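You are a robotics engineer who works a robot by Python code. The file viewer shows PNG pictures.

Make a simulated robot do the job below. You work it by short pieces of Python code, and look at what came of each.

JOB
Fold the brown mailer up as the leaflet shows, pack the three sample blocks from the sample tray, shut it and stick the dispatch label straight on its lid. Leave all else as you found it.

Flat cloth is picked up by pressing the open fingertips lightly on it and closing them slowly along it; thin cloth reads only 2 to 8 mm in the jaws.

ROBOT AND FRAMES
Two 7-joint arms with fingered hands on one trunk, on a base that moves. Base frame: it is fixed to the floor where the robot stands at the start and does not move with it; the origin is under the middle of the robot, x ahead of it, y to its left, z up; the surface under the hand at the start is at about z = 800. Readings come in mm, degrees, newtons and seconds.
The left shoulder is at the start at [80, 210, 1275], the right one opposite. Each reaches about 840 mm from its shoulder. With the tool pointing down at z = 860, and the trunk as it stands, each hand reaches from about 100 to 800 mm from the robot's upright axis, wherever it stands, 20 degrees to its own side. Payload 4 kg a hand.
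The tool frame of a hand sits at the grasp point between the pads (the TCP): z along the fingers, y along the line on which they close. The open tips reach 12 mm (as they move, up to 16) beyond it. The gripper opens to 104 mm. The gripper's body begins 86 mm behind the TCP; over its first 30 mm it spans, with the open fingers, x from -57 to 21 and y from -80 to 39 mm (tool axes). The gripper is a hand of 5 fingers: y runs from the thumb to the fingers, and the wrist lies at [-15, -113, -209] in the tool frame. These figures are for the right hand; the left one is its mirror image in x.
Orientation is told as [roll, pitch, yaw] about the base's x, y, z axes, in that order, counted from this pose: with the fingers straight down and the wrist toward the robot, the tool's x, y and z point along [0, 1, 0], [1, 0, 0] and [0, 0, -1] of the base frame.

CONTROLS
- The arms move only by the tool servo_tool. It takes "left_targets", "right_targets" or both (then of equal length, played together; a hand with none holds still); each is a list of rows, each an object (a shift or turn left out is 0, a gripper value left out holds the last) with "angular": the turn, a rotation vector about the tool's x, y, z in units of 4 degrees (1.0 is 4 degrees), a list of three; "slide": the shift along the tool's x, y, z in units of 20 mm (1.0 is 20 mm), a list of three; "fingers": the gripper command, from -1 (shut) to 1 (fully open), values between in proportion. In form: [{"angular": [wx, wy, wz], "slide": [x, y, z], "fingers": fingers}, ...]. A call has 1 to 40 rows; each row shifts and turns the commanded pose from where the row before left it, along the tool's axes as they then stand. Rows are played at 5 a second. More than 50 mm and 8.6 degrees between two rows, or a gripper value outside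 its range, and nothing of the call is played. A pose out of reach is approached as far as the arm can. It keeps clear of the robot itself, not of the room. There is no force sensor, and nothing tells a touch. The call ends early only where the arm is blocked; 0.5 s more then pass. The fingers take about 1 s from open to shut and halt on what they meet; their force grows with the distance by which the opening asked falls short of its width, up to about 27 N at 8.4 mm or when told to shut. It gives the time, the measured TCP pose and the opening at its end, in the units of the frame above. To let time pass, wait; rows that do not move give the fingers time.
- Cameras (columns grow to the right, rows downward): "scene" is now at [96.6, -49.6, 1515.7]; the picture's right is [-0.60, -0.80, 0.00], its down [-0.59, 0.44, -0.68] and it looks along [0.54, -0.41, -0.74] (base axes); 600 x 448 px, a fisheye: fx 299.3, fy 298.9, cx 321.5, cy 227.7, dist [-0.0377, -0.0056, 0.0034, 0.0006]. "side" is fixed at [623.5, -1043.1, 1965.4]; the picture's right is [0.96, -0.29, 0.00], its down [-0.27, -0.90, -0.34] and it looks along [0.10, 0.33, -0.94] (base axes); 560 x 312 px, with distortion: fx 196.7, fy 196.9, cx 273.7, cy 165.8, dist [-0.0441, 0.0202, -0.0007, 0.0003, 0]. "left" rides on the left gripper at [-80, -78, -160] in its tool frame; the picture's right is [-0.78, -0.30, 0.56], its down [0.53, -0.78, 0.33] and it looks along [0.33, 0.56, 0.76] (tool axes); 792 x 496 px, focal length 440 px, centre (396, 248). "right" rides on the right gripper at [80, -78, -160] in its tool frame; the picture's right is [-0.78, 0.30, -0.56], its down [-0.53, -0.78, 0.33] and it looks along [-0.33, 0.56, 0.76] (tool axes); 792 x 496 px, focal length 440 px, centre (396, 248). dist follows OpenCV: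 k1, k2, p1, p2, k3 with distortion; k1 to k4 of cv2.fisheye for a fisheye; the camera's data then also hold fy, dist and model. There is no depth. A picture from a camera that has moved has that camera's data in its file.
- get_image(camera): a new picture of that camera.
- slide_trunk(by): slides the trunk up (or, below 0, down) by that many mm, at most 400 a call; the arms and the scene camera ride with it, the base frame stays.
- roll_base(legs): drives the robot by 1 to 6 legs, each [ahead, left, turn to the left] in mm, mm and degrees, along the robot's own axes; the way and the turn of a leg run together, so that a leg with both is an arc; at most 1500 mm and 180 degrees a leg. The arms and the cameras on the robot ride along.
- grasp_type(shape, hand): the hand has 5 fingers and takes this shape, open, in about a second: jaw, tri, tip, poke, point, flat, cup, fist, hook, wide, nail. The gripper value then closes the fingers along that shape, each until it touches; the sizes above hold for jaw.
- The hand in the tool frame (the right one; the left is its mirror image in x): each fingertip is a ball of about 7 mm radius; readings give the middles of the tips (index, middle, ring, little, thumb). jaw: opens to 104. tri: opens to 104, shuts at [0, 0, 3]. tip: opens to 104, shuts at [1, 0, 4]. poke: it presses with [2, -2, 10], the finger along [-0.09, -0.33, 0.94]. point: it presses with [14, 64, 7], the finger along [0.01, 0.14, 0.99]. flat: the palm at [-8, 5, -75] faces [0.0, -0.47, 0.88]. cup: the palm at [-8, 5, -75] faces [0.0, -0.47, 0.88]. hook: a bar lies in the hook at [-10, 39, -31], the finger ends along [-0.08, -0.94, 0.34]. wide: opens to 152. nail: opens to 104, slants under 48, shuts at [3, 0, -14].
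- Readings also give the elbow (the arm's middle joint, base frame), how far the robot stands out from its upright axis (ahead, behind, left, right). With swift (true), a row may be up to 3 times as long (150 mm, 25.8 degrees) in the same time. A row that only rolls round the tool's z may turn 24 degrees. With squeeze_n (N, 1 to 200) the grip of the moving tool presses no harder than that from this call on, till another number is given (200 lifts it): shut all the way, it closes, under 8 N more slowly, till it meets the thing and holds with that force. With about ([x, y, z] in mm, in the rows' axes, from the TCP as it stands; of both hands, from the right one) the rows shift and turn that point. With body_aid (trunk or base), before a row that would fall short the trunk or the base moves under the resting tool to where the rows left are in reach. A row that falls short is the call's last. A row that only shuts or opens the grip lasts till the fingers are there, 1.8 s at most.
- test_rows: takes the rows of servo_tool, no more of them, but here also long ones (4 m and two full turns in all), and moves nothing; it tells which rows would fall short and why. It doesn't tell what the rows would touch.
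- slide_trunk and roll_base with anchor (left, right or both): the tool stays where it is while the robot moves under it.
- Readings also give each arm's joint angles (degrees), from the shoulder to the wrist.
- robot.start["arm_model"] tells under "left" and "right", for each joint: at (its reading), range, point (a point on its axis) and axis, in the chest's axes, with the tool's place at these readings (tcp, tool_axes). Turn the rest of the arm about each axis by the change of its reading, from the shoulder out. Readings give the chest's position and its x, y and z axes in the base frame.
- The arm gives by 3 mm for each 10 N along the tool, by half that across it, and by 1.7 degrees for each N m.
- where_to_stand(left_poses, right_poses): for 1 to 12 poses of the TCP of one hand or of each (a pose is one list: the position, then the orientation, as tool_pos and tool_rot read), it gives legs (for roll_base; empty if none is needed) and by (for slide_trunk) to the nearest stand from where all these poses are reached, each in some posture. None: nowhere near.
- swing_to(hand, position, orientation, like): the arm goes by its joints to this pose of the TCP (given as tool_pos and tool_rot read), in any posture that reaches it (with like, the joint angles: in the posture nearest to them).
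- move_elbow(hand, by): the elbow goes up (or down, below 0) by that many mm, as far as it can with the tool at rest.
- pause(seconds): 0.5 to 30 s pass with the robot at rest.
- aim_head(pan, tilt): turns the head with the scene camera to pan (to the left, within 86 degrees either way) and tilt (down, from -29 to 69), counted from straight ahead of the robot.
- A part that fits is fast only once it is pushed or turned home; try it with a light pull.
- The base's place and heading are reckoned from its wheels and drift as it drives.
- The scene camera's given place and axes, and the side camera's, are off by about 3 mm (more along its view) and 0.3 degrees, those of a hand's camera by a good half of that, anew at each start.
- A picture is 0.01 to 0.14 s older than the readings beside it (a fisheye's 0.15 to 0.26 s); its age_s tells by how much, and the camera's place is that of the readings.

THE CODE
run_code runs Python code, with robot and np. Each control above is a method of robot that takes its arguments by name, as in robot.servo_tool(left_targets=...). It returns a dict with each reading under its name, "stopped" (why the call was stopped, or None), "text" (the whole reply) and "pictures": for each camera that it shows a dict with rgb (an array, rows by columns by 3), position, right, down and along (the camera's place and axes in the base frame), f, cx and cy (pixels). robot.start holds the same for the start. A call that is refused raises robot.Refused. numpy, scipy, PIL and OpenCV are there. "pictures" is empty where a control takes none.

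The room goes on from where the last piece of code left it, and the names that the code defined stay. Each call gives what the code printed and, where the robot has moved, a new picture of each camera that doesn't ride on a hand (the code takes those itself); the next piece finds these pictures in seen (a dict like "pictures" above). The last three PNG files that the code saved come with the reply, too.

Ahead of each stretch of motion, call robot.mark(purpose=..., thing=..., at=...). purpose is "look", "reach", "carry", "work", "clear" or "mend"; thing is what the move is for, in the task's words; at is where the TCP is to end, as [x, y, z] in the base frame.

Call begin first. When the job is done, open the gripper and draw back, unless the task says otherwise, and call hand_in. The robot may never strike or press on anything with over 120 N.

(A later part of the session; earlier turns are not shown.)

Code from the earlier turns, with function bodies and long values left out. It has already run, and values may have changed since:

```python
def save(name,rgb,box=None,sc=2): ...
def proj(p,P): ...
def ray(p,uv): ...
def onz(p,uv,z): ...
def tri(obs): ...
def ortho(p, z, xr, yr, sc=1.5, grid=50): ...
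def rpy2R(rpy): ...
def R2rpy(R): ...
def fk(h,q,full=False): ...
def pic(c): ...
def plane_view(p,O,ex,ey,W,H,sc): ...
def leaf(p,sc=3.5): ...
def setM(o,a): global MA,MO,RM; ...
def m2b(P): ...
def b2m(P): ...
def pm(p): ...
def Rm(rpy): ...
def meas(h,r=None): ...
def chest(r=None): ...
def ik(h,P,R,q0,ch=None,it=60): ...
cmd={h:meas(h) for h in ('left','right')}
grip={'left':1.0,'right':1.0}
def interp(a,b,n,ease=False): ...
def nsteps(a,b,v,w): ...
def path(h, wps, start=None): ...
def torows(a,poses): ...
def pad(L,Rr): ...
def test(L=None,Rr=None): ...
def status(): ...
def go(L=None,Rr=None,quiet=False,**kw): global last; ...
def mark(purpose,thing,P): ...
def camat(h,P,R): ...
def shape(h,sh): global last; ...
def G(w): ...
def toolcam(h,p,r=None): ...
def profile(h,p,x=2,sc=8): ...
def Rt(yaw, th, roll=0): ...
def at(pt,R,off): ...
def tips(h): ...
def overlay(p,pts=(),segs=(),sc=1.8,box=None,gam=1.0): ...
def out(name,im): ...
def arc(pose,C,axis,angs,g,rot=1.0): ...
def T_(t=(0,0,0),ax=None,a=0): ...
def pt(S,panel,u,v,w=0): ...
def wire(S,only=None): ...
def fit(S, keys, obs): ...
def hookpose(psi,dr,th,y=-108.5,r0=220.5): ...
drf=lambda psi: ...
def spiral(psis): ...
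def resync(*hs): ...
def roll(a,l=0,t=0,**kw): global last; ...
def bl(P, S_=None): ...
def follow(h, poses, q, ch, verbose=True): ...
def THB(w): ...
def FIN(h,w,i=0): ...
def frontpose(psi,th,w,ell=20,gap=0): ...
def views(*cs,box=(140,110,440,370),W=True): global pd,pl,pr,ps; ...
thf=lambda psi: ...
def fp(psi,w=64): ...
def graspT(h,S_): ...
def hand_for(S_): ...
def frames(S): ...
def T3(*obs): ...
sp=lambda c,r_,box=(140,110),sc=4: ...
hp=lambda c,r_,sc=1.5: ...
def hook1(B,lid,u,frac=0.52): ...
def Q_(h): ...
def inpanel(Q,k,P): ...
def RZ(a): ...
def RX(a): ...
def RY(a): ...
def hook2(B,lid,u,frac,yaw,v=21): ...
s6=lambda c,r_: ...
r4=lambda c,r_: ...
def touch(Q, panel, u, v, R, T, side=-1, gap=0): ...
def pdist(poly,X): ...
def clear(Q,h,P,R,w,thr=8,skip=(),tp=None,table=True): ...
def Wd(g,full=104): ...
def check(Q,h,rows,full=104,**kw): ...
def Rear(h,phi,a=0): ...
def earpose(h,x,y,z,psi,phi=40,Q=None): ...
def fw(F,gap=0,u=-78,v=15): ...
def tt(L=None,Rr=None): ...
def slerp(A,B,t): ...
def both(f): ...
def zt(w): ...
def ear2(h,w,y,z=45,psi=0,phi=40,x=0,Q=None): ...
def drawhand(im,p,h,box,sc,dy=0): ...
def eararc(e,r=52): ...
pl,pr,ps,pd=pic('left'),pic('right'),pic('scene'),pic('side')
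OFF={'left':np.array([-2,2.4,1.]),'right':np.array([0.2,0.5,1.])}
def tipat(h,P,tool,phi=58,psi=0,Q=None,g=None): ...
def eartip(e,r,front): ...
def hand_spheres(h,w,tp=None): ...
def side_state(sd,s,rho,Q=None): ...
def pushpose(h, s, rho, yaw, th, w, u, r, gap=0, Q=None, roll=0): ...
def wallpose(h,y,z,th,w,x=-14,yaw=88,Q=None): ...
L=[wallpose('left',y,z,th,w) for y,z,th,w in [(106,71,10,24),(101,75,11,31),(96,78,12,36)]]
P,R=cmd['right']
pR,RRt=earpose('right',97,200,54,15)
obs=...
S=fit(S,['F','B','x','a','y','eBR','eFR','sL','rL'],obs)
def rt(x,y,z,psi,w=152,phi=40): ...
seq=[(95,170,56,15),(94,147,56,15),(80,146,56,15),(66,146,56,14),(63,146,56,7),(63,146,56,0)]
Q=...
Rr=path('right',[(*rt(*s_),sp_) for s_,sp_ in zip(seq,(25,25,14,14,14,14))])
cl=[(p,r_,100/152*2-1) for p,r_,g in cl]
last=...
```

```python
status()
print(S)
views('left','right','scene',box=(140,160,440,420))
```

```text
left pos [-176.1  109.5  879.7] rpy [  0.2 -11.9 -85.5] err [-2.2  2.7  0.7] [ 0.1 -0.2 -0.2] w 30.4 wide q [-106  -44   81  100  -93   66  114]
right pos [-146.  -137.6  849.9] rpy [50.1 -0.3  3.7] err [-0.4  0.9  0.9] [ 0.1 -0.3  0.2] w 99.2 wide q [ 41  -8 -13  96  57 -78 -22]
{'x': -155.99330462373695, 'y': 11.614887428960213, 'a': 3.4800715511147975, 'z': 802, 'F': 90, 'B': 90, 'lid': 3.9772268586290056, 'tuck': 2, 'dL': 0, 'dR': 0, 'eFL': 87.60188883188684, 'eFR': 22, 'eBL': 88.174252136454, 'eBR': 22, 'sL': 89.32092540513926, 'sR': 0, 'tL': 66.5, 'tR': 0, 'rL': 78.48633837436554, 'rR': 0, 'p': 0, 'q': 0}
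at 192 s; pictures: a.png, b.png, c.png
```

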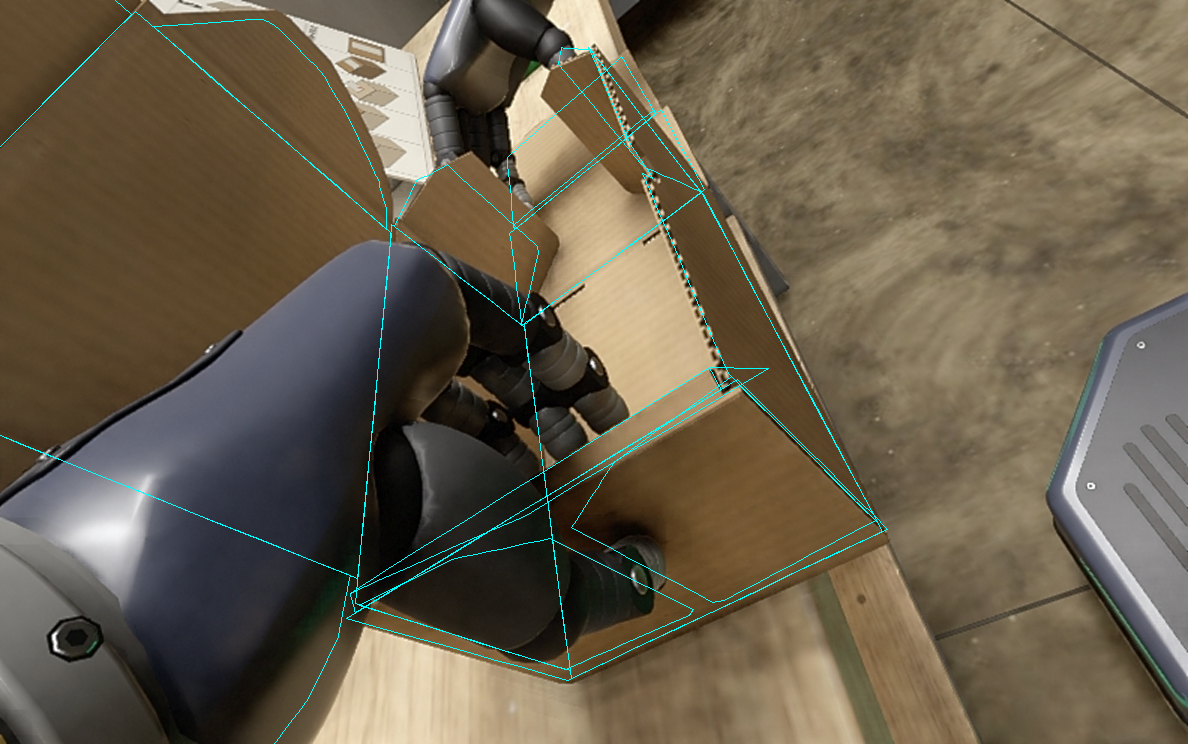

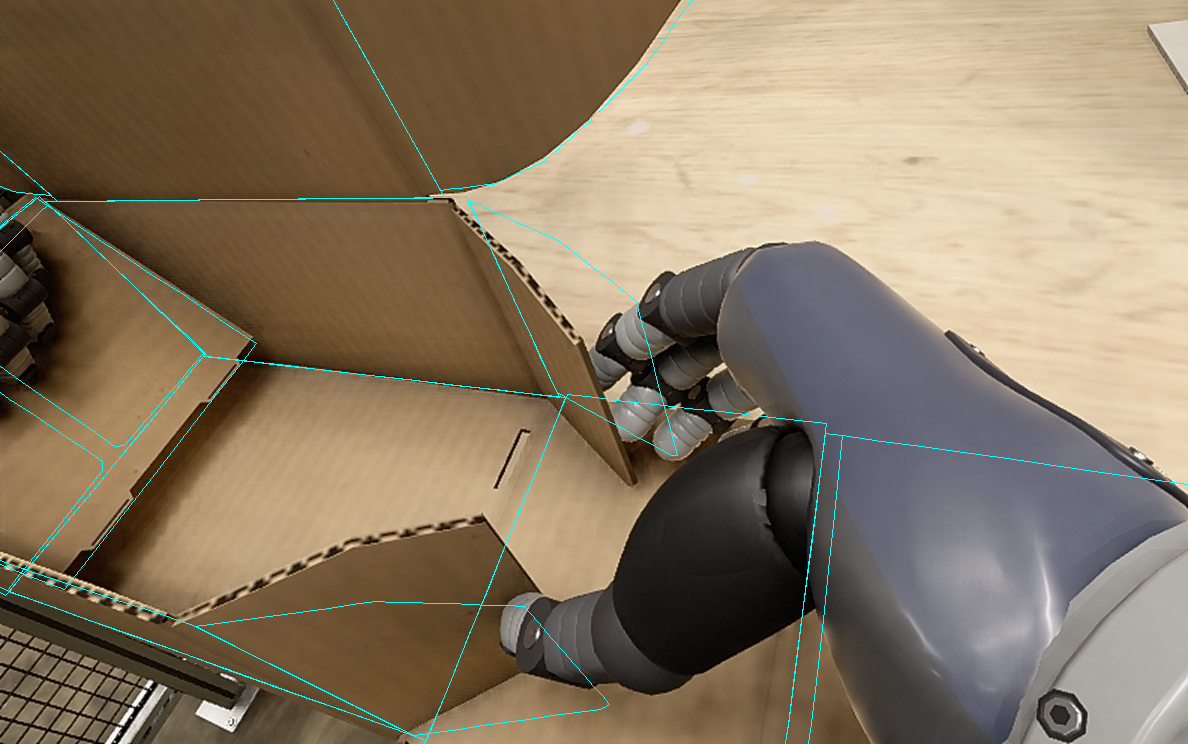

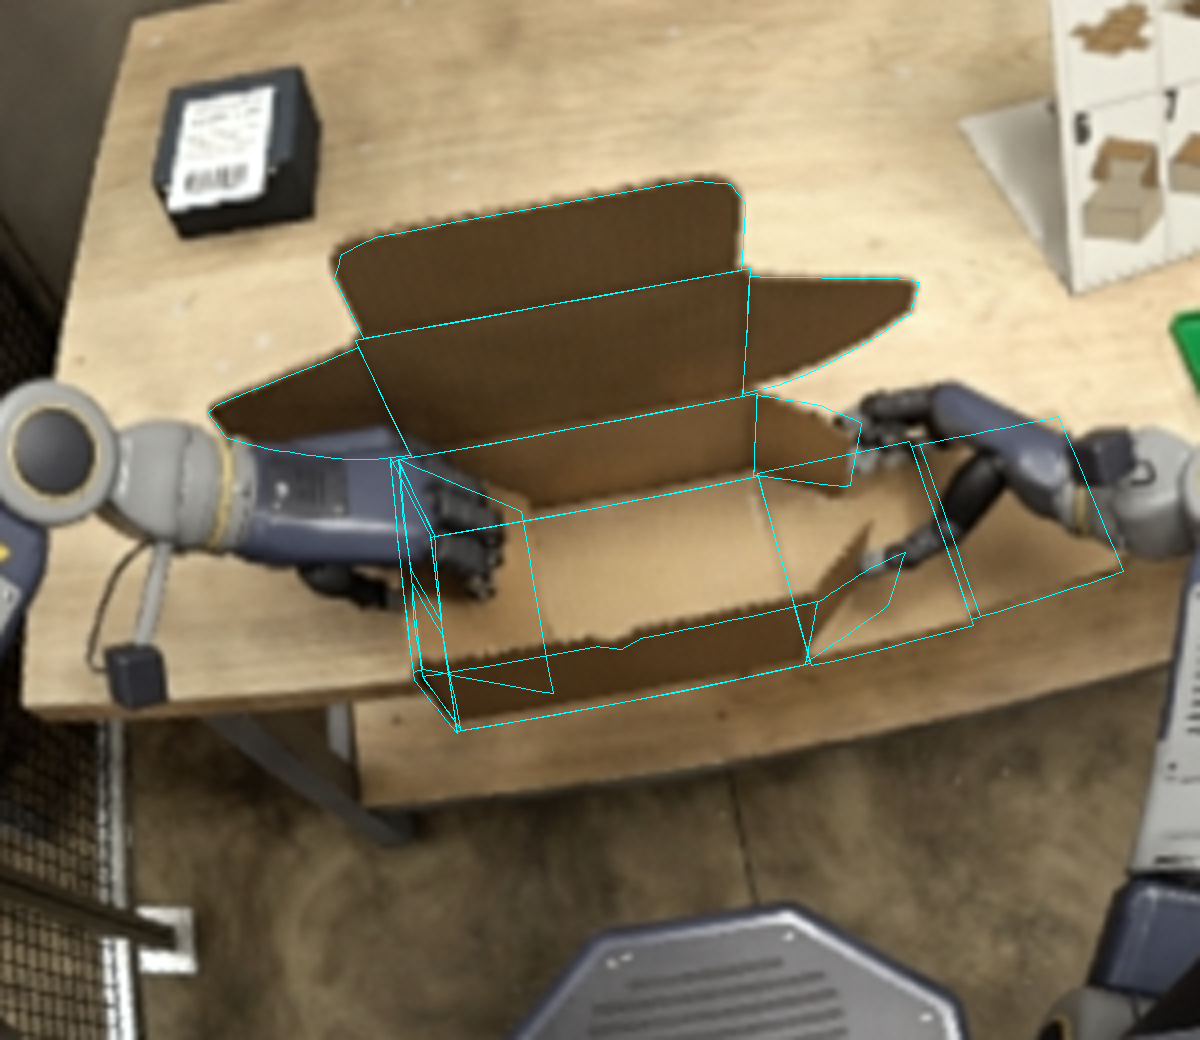

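```python
rows=[wallpose('left',*a) for a in [(98,76,12,29),(100,74,11,22),(102,72,10,15),(104,71,10,8),(105,70,10,4),(105,70,10,4)]]
print(tt(rows,None))
mark('work','left roll-over panel of the mailer',rows[-1][0])
go(rows,None)
S['eBR']=27;S['eFR']=37
views('left','right','scene',box=(140,160,440,420),W=False)
```

```text
every row is in reach
left pos [-175.5  114.7  871.3] rpy [ -0.  -10.1 -85. ] err [-1.1  1.6  0.3] [-0.1 -0.  -0.5] w 15.7 wide q [-106  -45   80  100  -94   66  115]
right pos [-145.9 -138.   849.6] rpy [50.1 -0.2  3.7] err [-0.3  0.5  0.6] [ 0.1 -0.2  0.2] w 62.2 wide q [ 41  -8 -13  96  57 -78 -22]
at 194 s; pictures: scene, side, a.png, b.png, c.png
```

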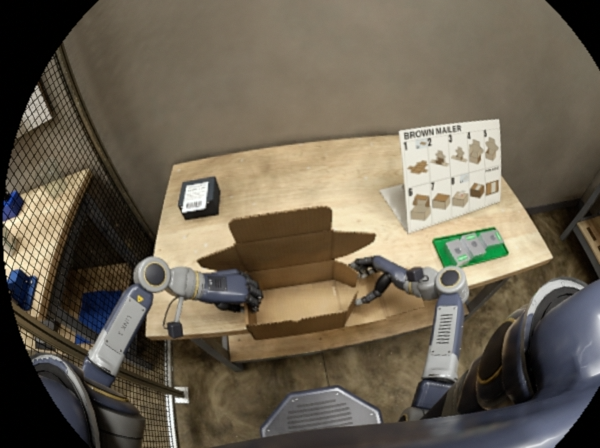

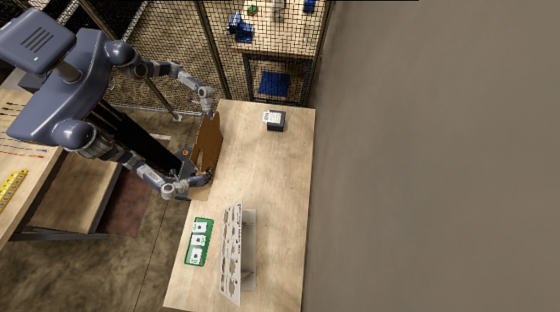

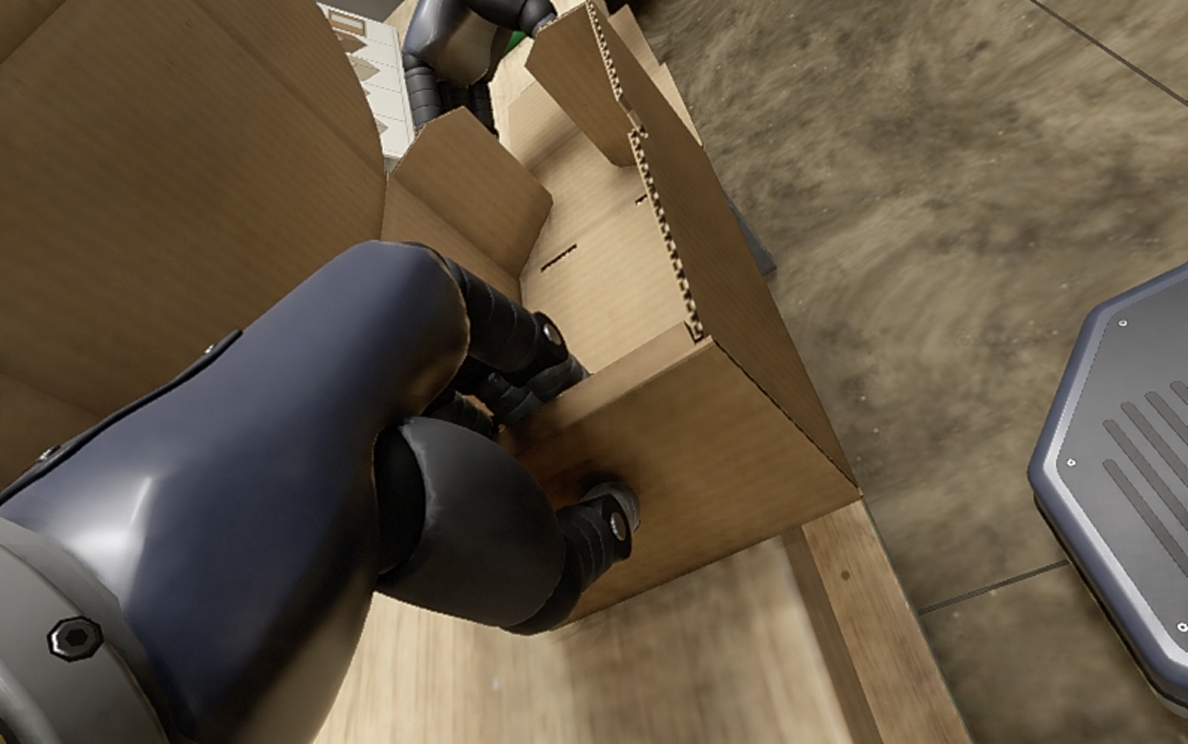

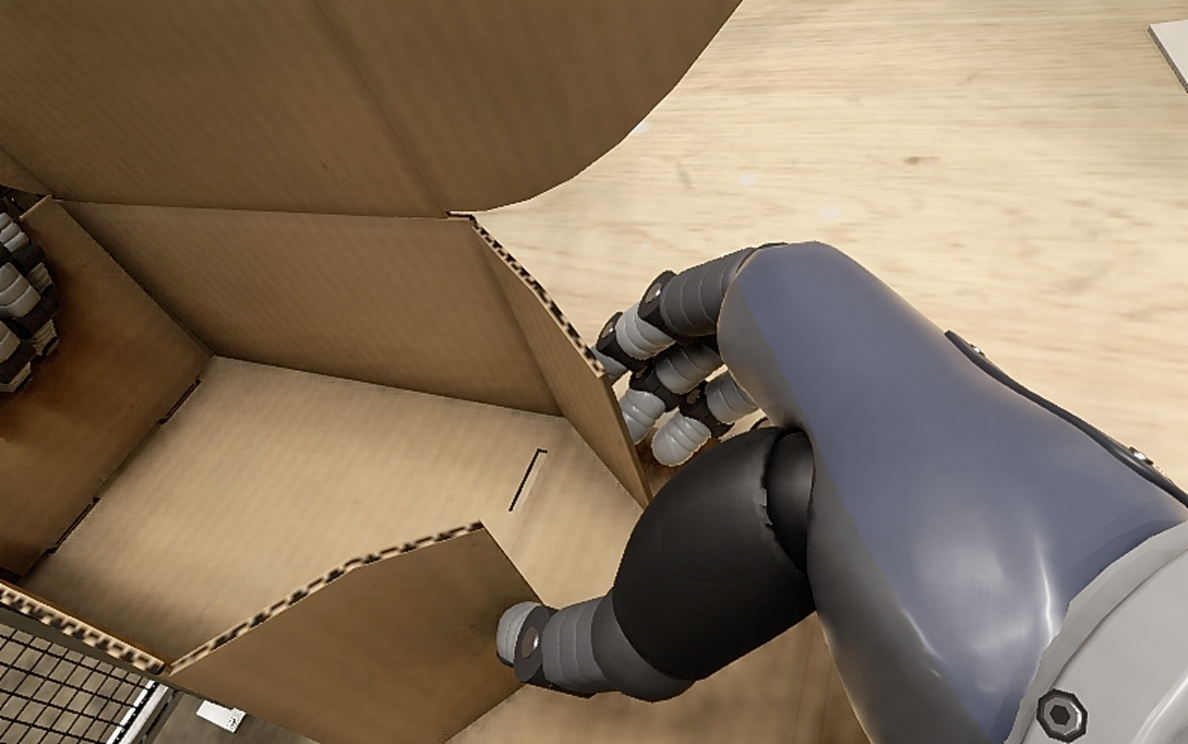

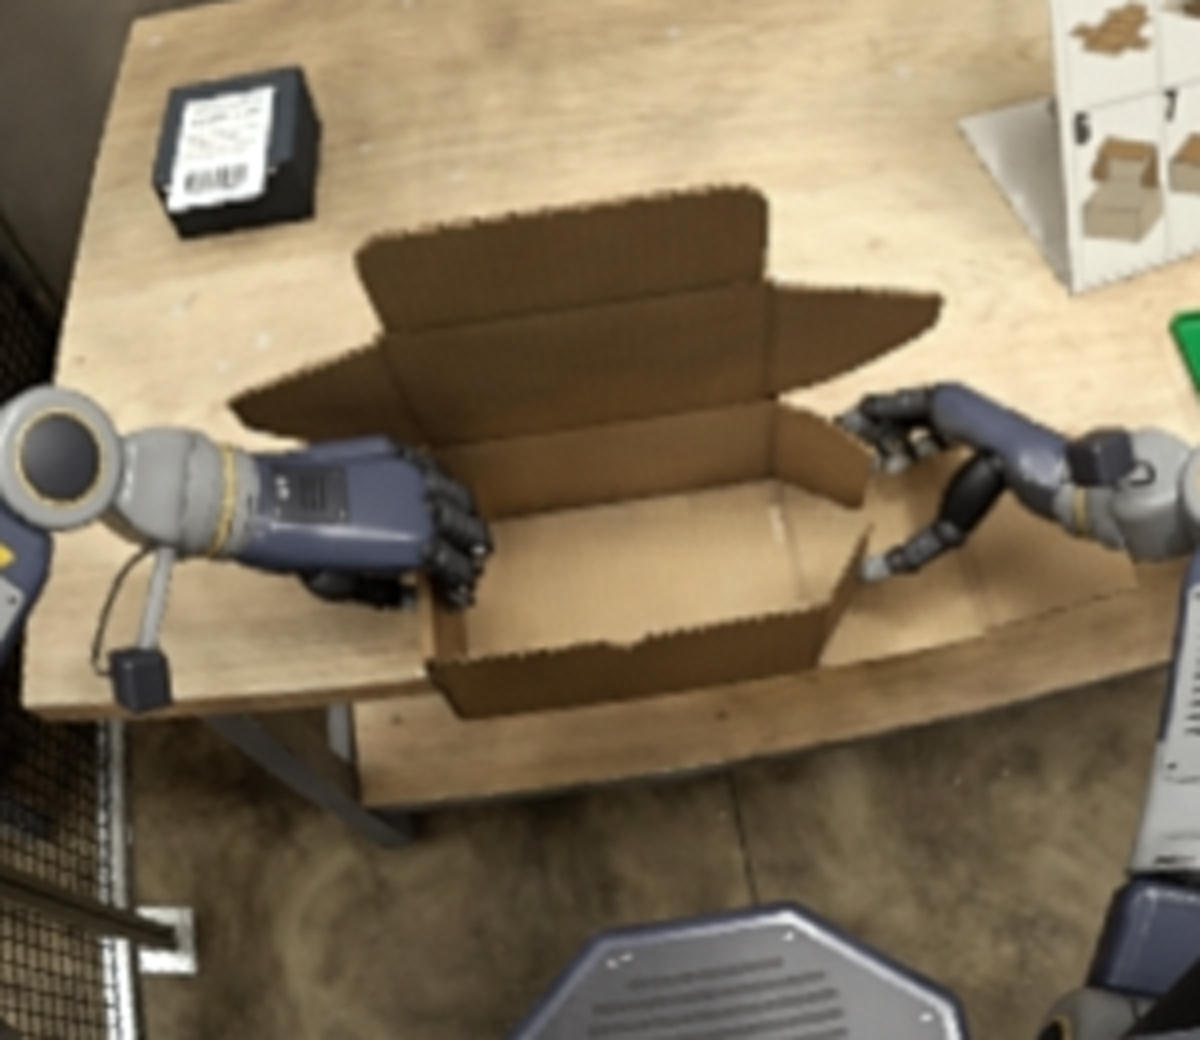

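```python
print(tips('left'),tips('right'))
out('a.png',overlay(pr,sc=6,box=(0,220,190,410),gam=0.7))
out('b.png',overlay(pl,sc=4,box=(320,180,600,440),gam=0.7))
```

```text
[[-179.07332518  101.80743829  872.01532931]
 [-163.05551556  101.15507719  871.36402291]
 [-146.2902497   101.13822272  874.47136526]
 [-131.10470219  103.11443309  886.64690383]
 [-175.72841401  120.94349485  870.19518963]] [[-102.9645432  -128.46616013  851.84059641]
 [-114.55588072 -139.06688437  837.85790926]
 [-112.74942547 -152.54039785  828.34469981]
 [-110.33275851 -172.63753283  824.13104504]
 [-186.33685998 -139.0994142   847.31835104]]
at 194 s; pictures: a.png, b.png
```

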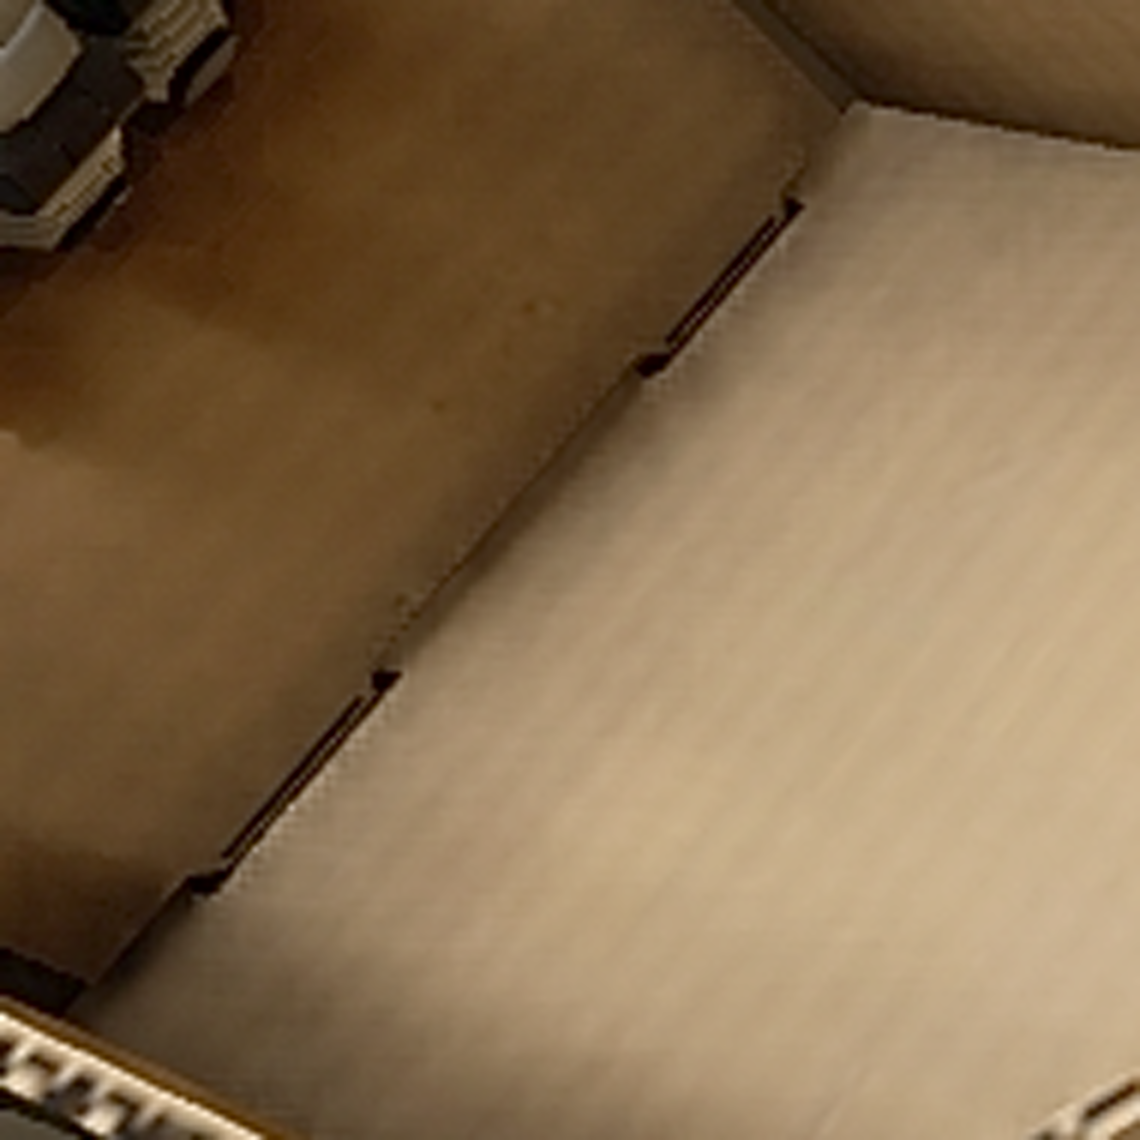

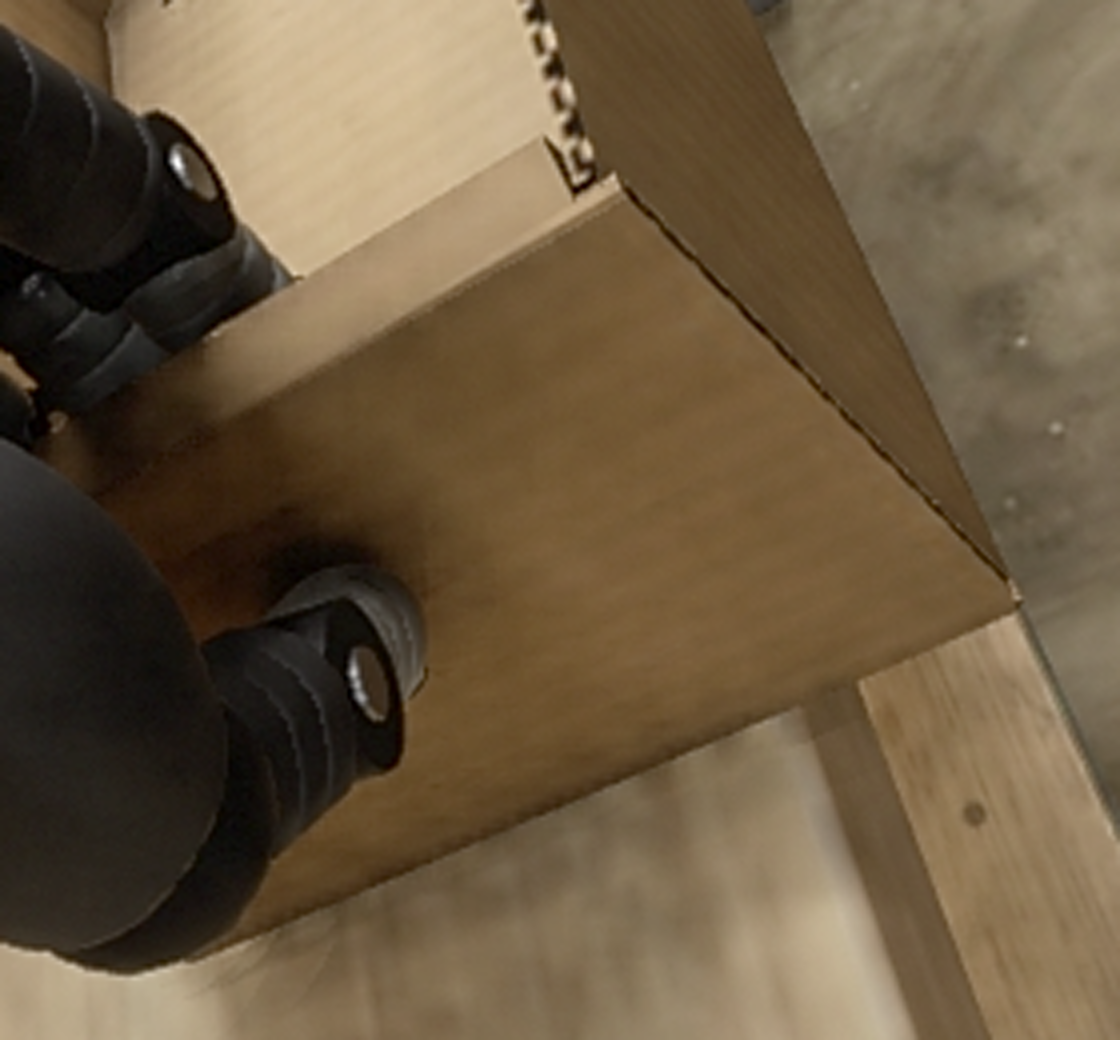

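```python
obs=[(pr,'base',(65,100),hp(213,356)),(pr,'base',(65,-103.5),hp(565,417)),(pr,'B',(102.5,-105),hp(473,219)),(pr,'F',(-102.5,-105),hp(168,670)),(pr,'eFR',(-85,-62.5),hp(482,522)),(pr,'eBR',(85,-62.5),hp(602,378)),
(pl,'sL',(-68.3,104),hp(712,338)),(pl,'sL',(-68.3,0),hp(861,496)),(pl,'F',(-102.5,-105),hp(588,3)),(pl,'B',(102.5,-105),hp(387,175)),(pl,'eBR',(85,-62.5),hp(463,106)),(pl,'eBR',(5,-61.5),hp(552,202)),(pl,'eFR',(-85,-62.5),hp(527,63)),(pl,'eFR',(-5,-61.5),hp(620,165))]
S=fit(S,['x','y','a','F','B','eFR','eBR','sL'],obs)
S.update(tL=90,rL=90)
views('left','right','scene',box=(140,160,440,420))
def inb(P,Q=None): return inpanel(Q or S,'base',np.atleast_2d(P))
print(inb(tips('left')).round(1)); print(inb(tips('right')).round(1))
```

```text
{'x': -161.1, 'y': 6.7, 'a': 0.8, 'F': 90.9, 'B': 90.7, 'eFR': 52.3, 'eBR': 36.4, 'sL': 90.6} res [ 6.1  3.8 -1.4  2.8 -0.2  1.8 -1.7  0.8  2.8  2.2 -0.6  0.8 -0.8  0.3
  3.1  2.1 -3.3 -1.9 -1.7  1.3 -1.6  2.2 -1.1  0.1 -3.7  2.8 -4.4  1.7]
[[-16.6  95.4  70. ]
 [ -0.6  94.5  69.4]
 [ 16.2  94.2  72.5]
 [ 31.4  96.   84.6]
 [-13.  114.5  68.2]]
[[  56.3 -135.9   49.8]
 [  44.5 -146.4   35.9]
 [  46.2 -159.9   26.3]
 [  48.3 -180.    22.1]
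 [ -27.2 -145.4   45.3]]
at 194 s; pictures: a.png, b.png, c.png
```

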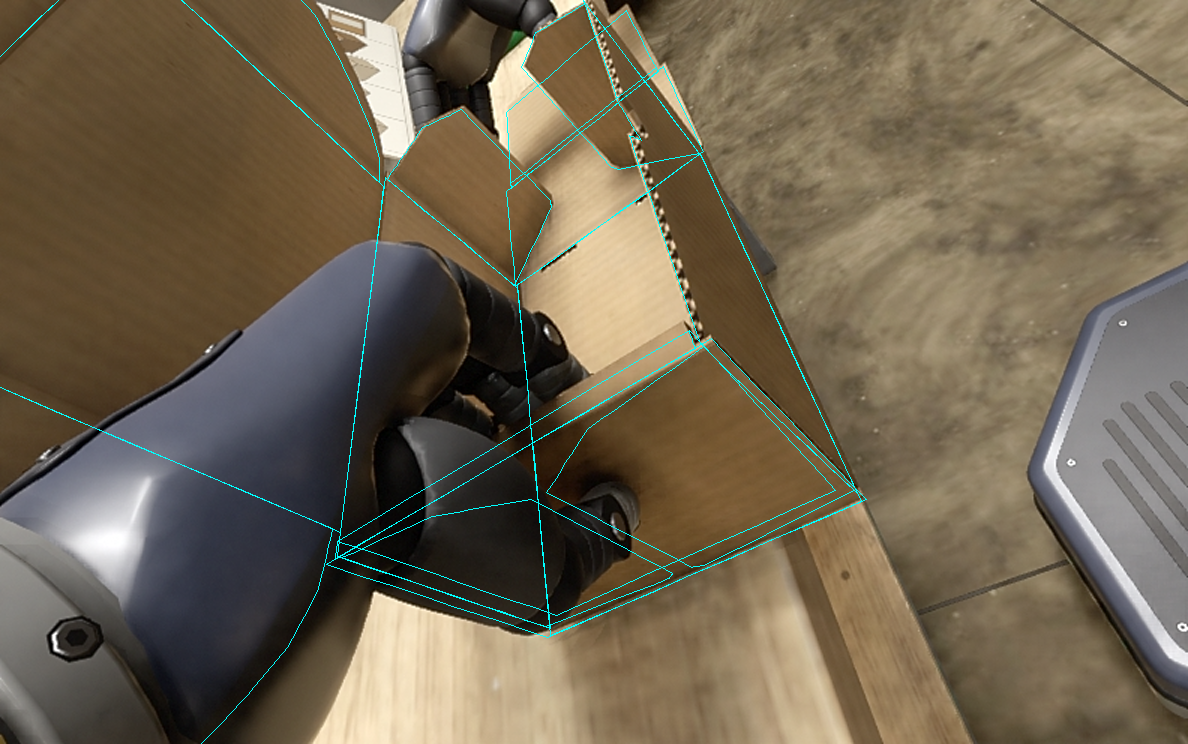

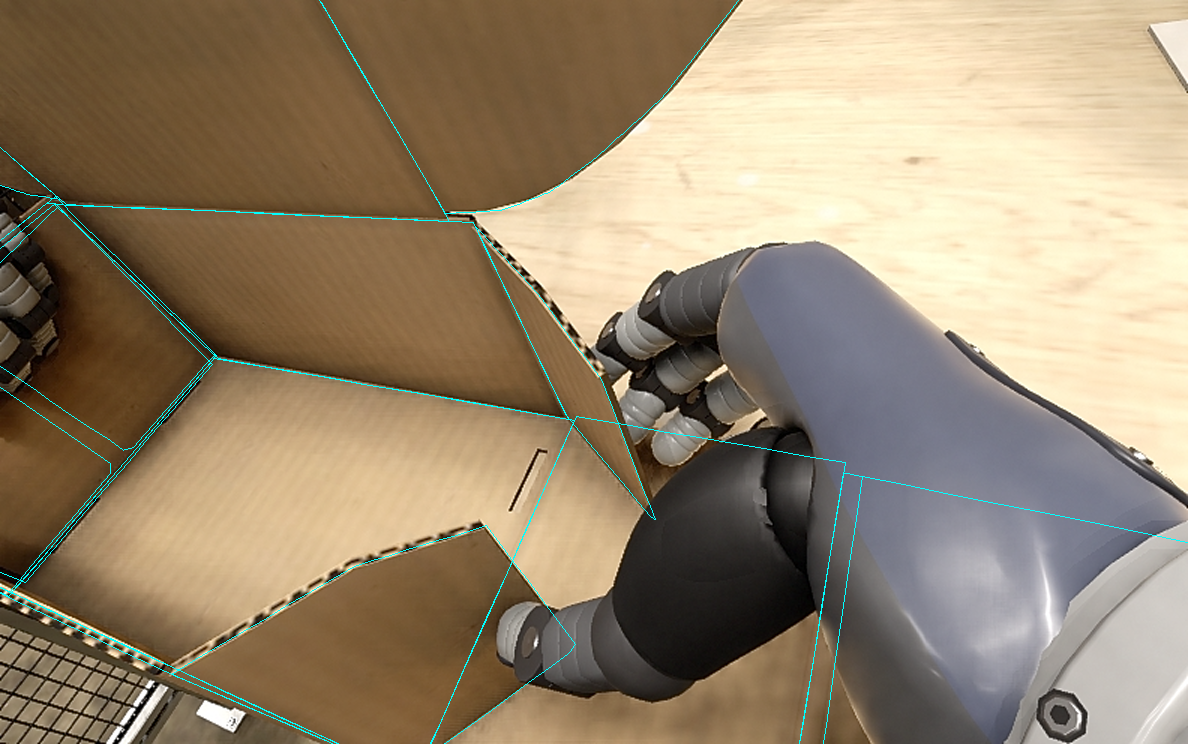

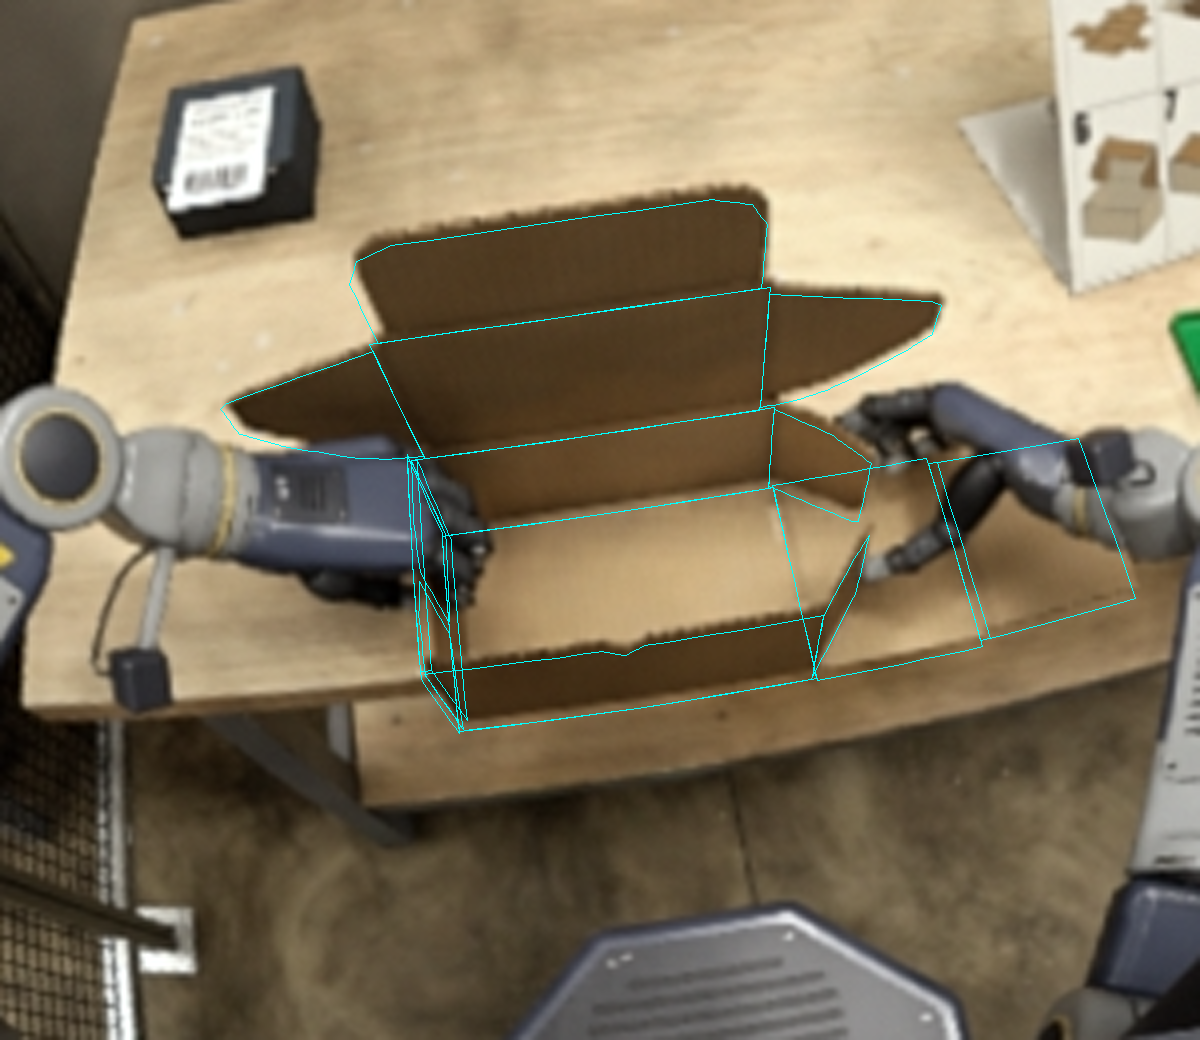

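```python
SE=dict(S)
for e in (40,50,60,62): print(e,np.round(eararc(e),1))
for w,y,z,phi in [(60,147,46,40),(45,143,45,40),(34,137,45,40),(34,120,45,40),(34,100,45,40),(34,83,45,40),(34,83,40,35),(34,83,35,30)]:
    P,R,g=ear2('right',w,y,z,0,phi)
    Q=dict(S); Q.update(eFR=127,eBR=127)
    print(w,y,z,phi,P.round(),clear(Q,'right',P,R,w,thr=12,skip=('eFR','eBR')))
```

```text
40 [ 63.4 150. ]
50 [ 48.6 144.6]
60 [ 35.9 137.9]
62 [ 33.7 136.5]
60 147 46 40 [-159. -145.  848.] {}
45 143 45 40 [-159. -141.  847.] {}
34 137 45 40 [-159. -135.  847.] {}
34 120 45 40 [-159. -118.  847.] {}
34 100 45 40 [-160.  -98.  847.] {}
34 83 45 40 [-160.  -81.  847.] {'B': ('index', 10)}
34 83 40 35 [-160.  -80.  841.] {'base': ('ring', 8), 'B': ('index', 11), 'sR': ('little', 4), 'table': ('little', 7)}
34 83 35 30 [-160.  -80.  836.] {'base': ('ring', 2), 'B': ('index', 12), 'sR': ('little', -5), 'table': ('little', -2)}
at 194 s; pictures: none, as the robot has not moved
```

```python
rows=path('right',[ear2('right',60,145,47)+(6,2),ear2('right',45,141,47)+(5,2),ear2('right',36,135,47)+(5,2)])
print(tt(None,rows))
mark('work','right corner flaps of the mailer',ear2('right',34,83,47)[0])
go(None,rows)
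print(inb(tips('right')).round(1))
views('left','right',W=False)
```

```text
every row is in reach
left pos [-175.6  115.9  872.2] rpy [ -0.1 -10.  -85. ] err [-1.2  2.7  1.2] [-0.   0.1 -0.5] w 13.6 wide q [-106  -45   80   99  -94   66  115]
right pos [-159.1 -132.   847.7] rpy [50.  -0.1  1. ] err [ 0.1  0.6 -0.9] [ 0.  -0.1  0.2] w 44.7 wide q [ 45 -13 -15 100  56 -77 -22]
[[  35.7 -131.4   47.5]
 [  24.8 -143.4   35.2]
 [  27.5 -155.9   24.4]
 [  28.6 -174.6   21.6]
 [ -28.6 -137.    43. ]]
at 196 s; pictures: scene, side, a.png, b.png
```

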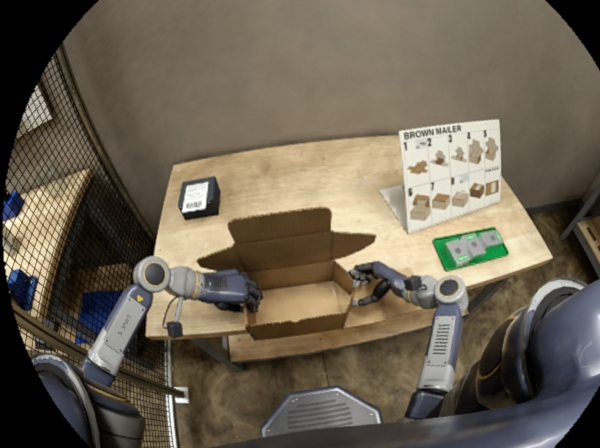

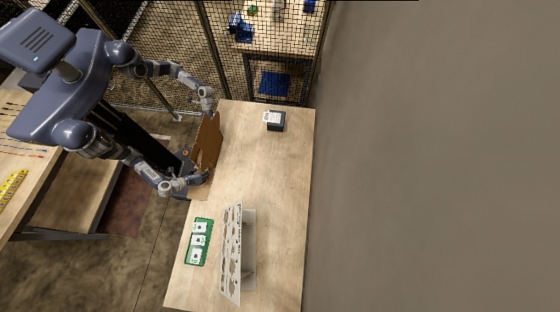

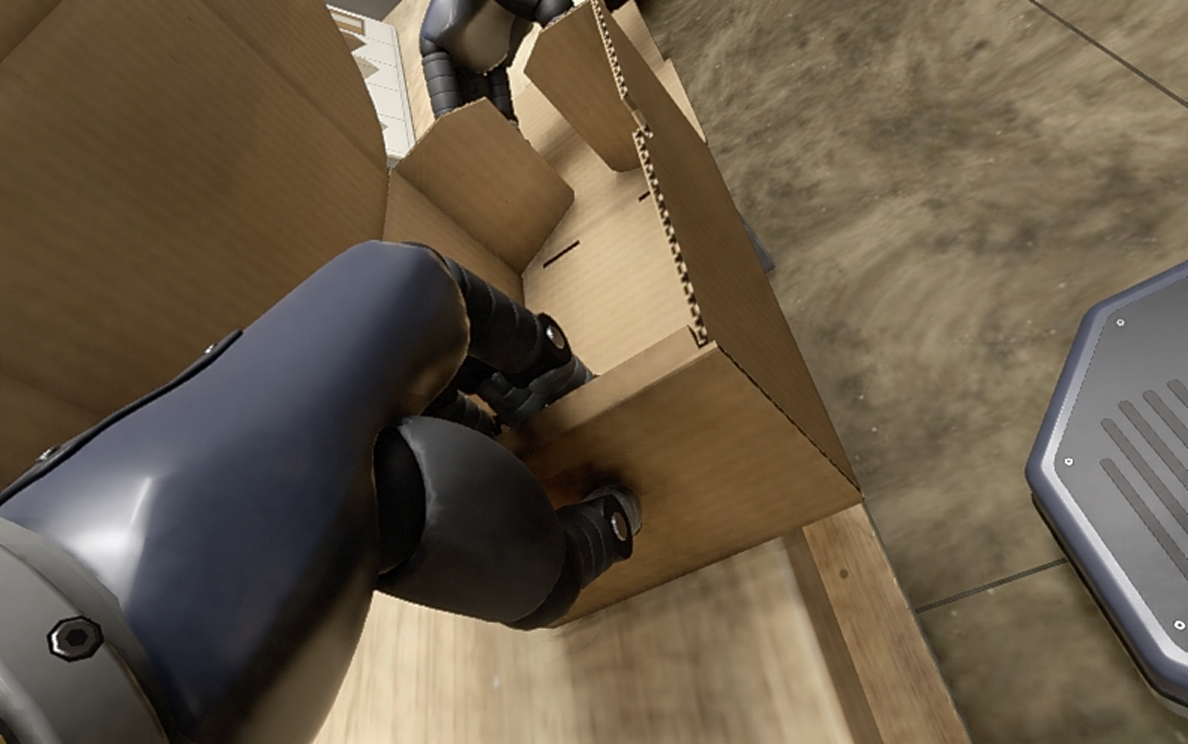

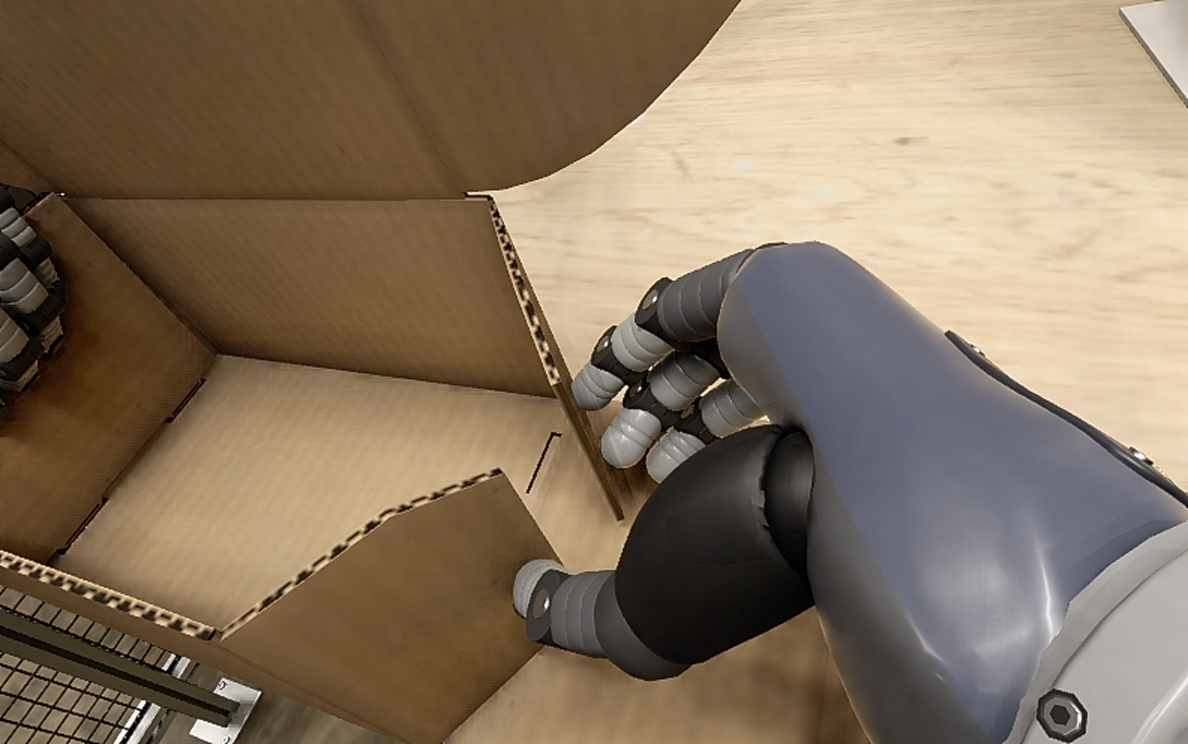

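```python
rows=path('right',[ear2('right',34,125,47)+(6,2),ear2('right',34,82,47)+(11,4)])
L=[(cmd['left'][0]+[0,0,-2.0*min(1,(i+1)/3)],cmd['left'][1],grip['left']) for i in range(len(rows))]
print(tt(L,rows))
go(L,rows)
print(inb(tips('right')).round(1))
views('left','right',W=False)
```

```text
every row is in reach
left pos [-175.4  116.4  871.8] rpy [ -0.1 -10.  -84.9] err [-1.   3.3  2.8] [-0.   0.1 -0.4] w 14.3 wide q [-106  -45   80   99  -94   66  115]
right pos [-160.   -79.2  849.6] rpy [50.   0.   1.2] err [-0.   0.4  1. ] [0.  0.  0.4] w 31.3 wide q [ 41 -17 -21 102  52 -68 -18]
[[  21.7  -78.5   50. ]
 [  23.9  -89.4   37.3]
 [  24.1 -101.9   26.7]
 [  26.8 -121.6   22.8]
 [ -25.4  -84.3   45.7]]
at 199 s; pictures: scene, side, a.png, b.png
```

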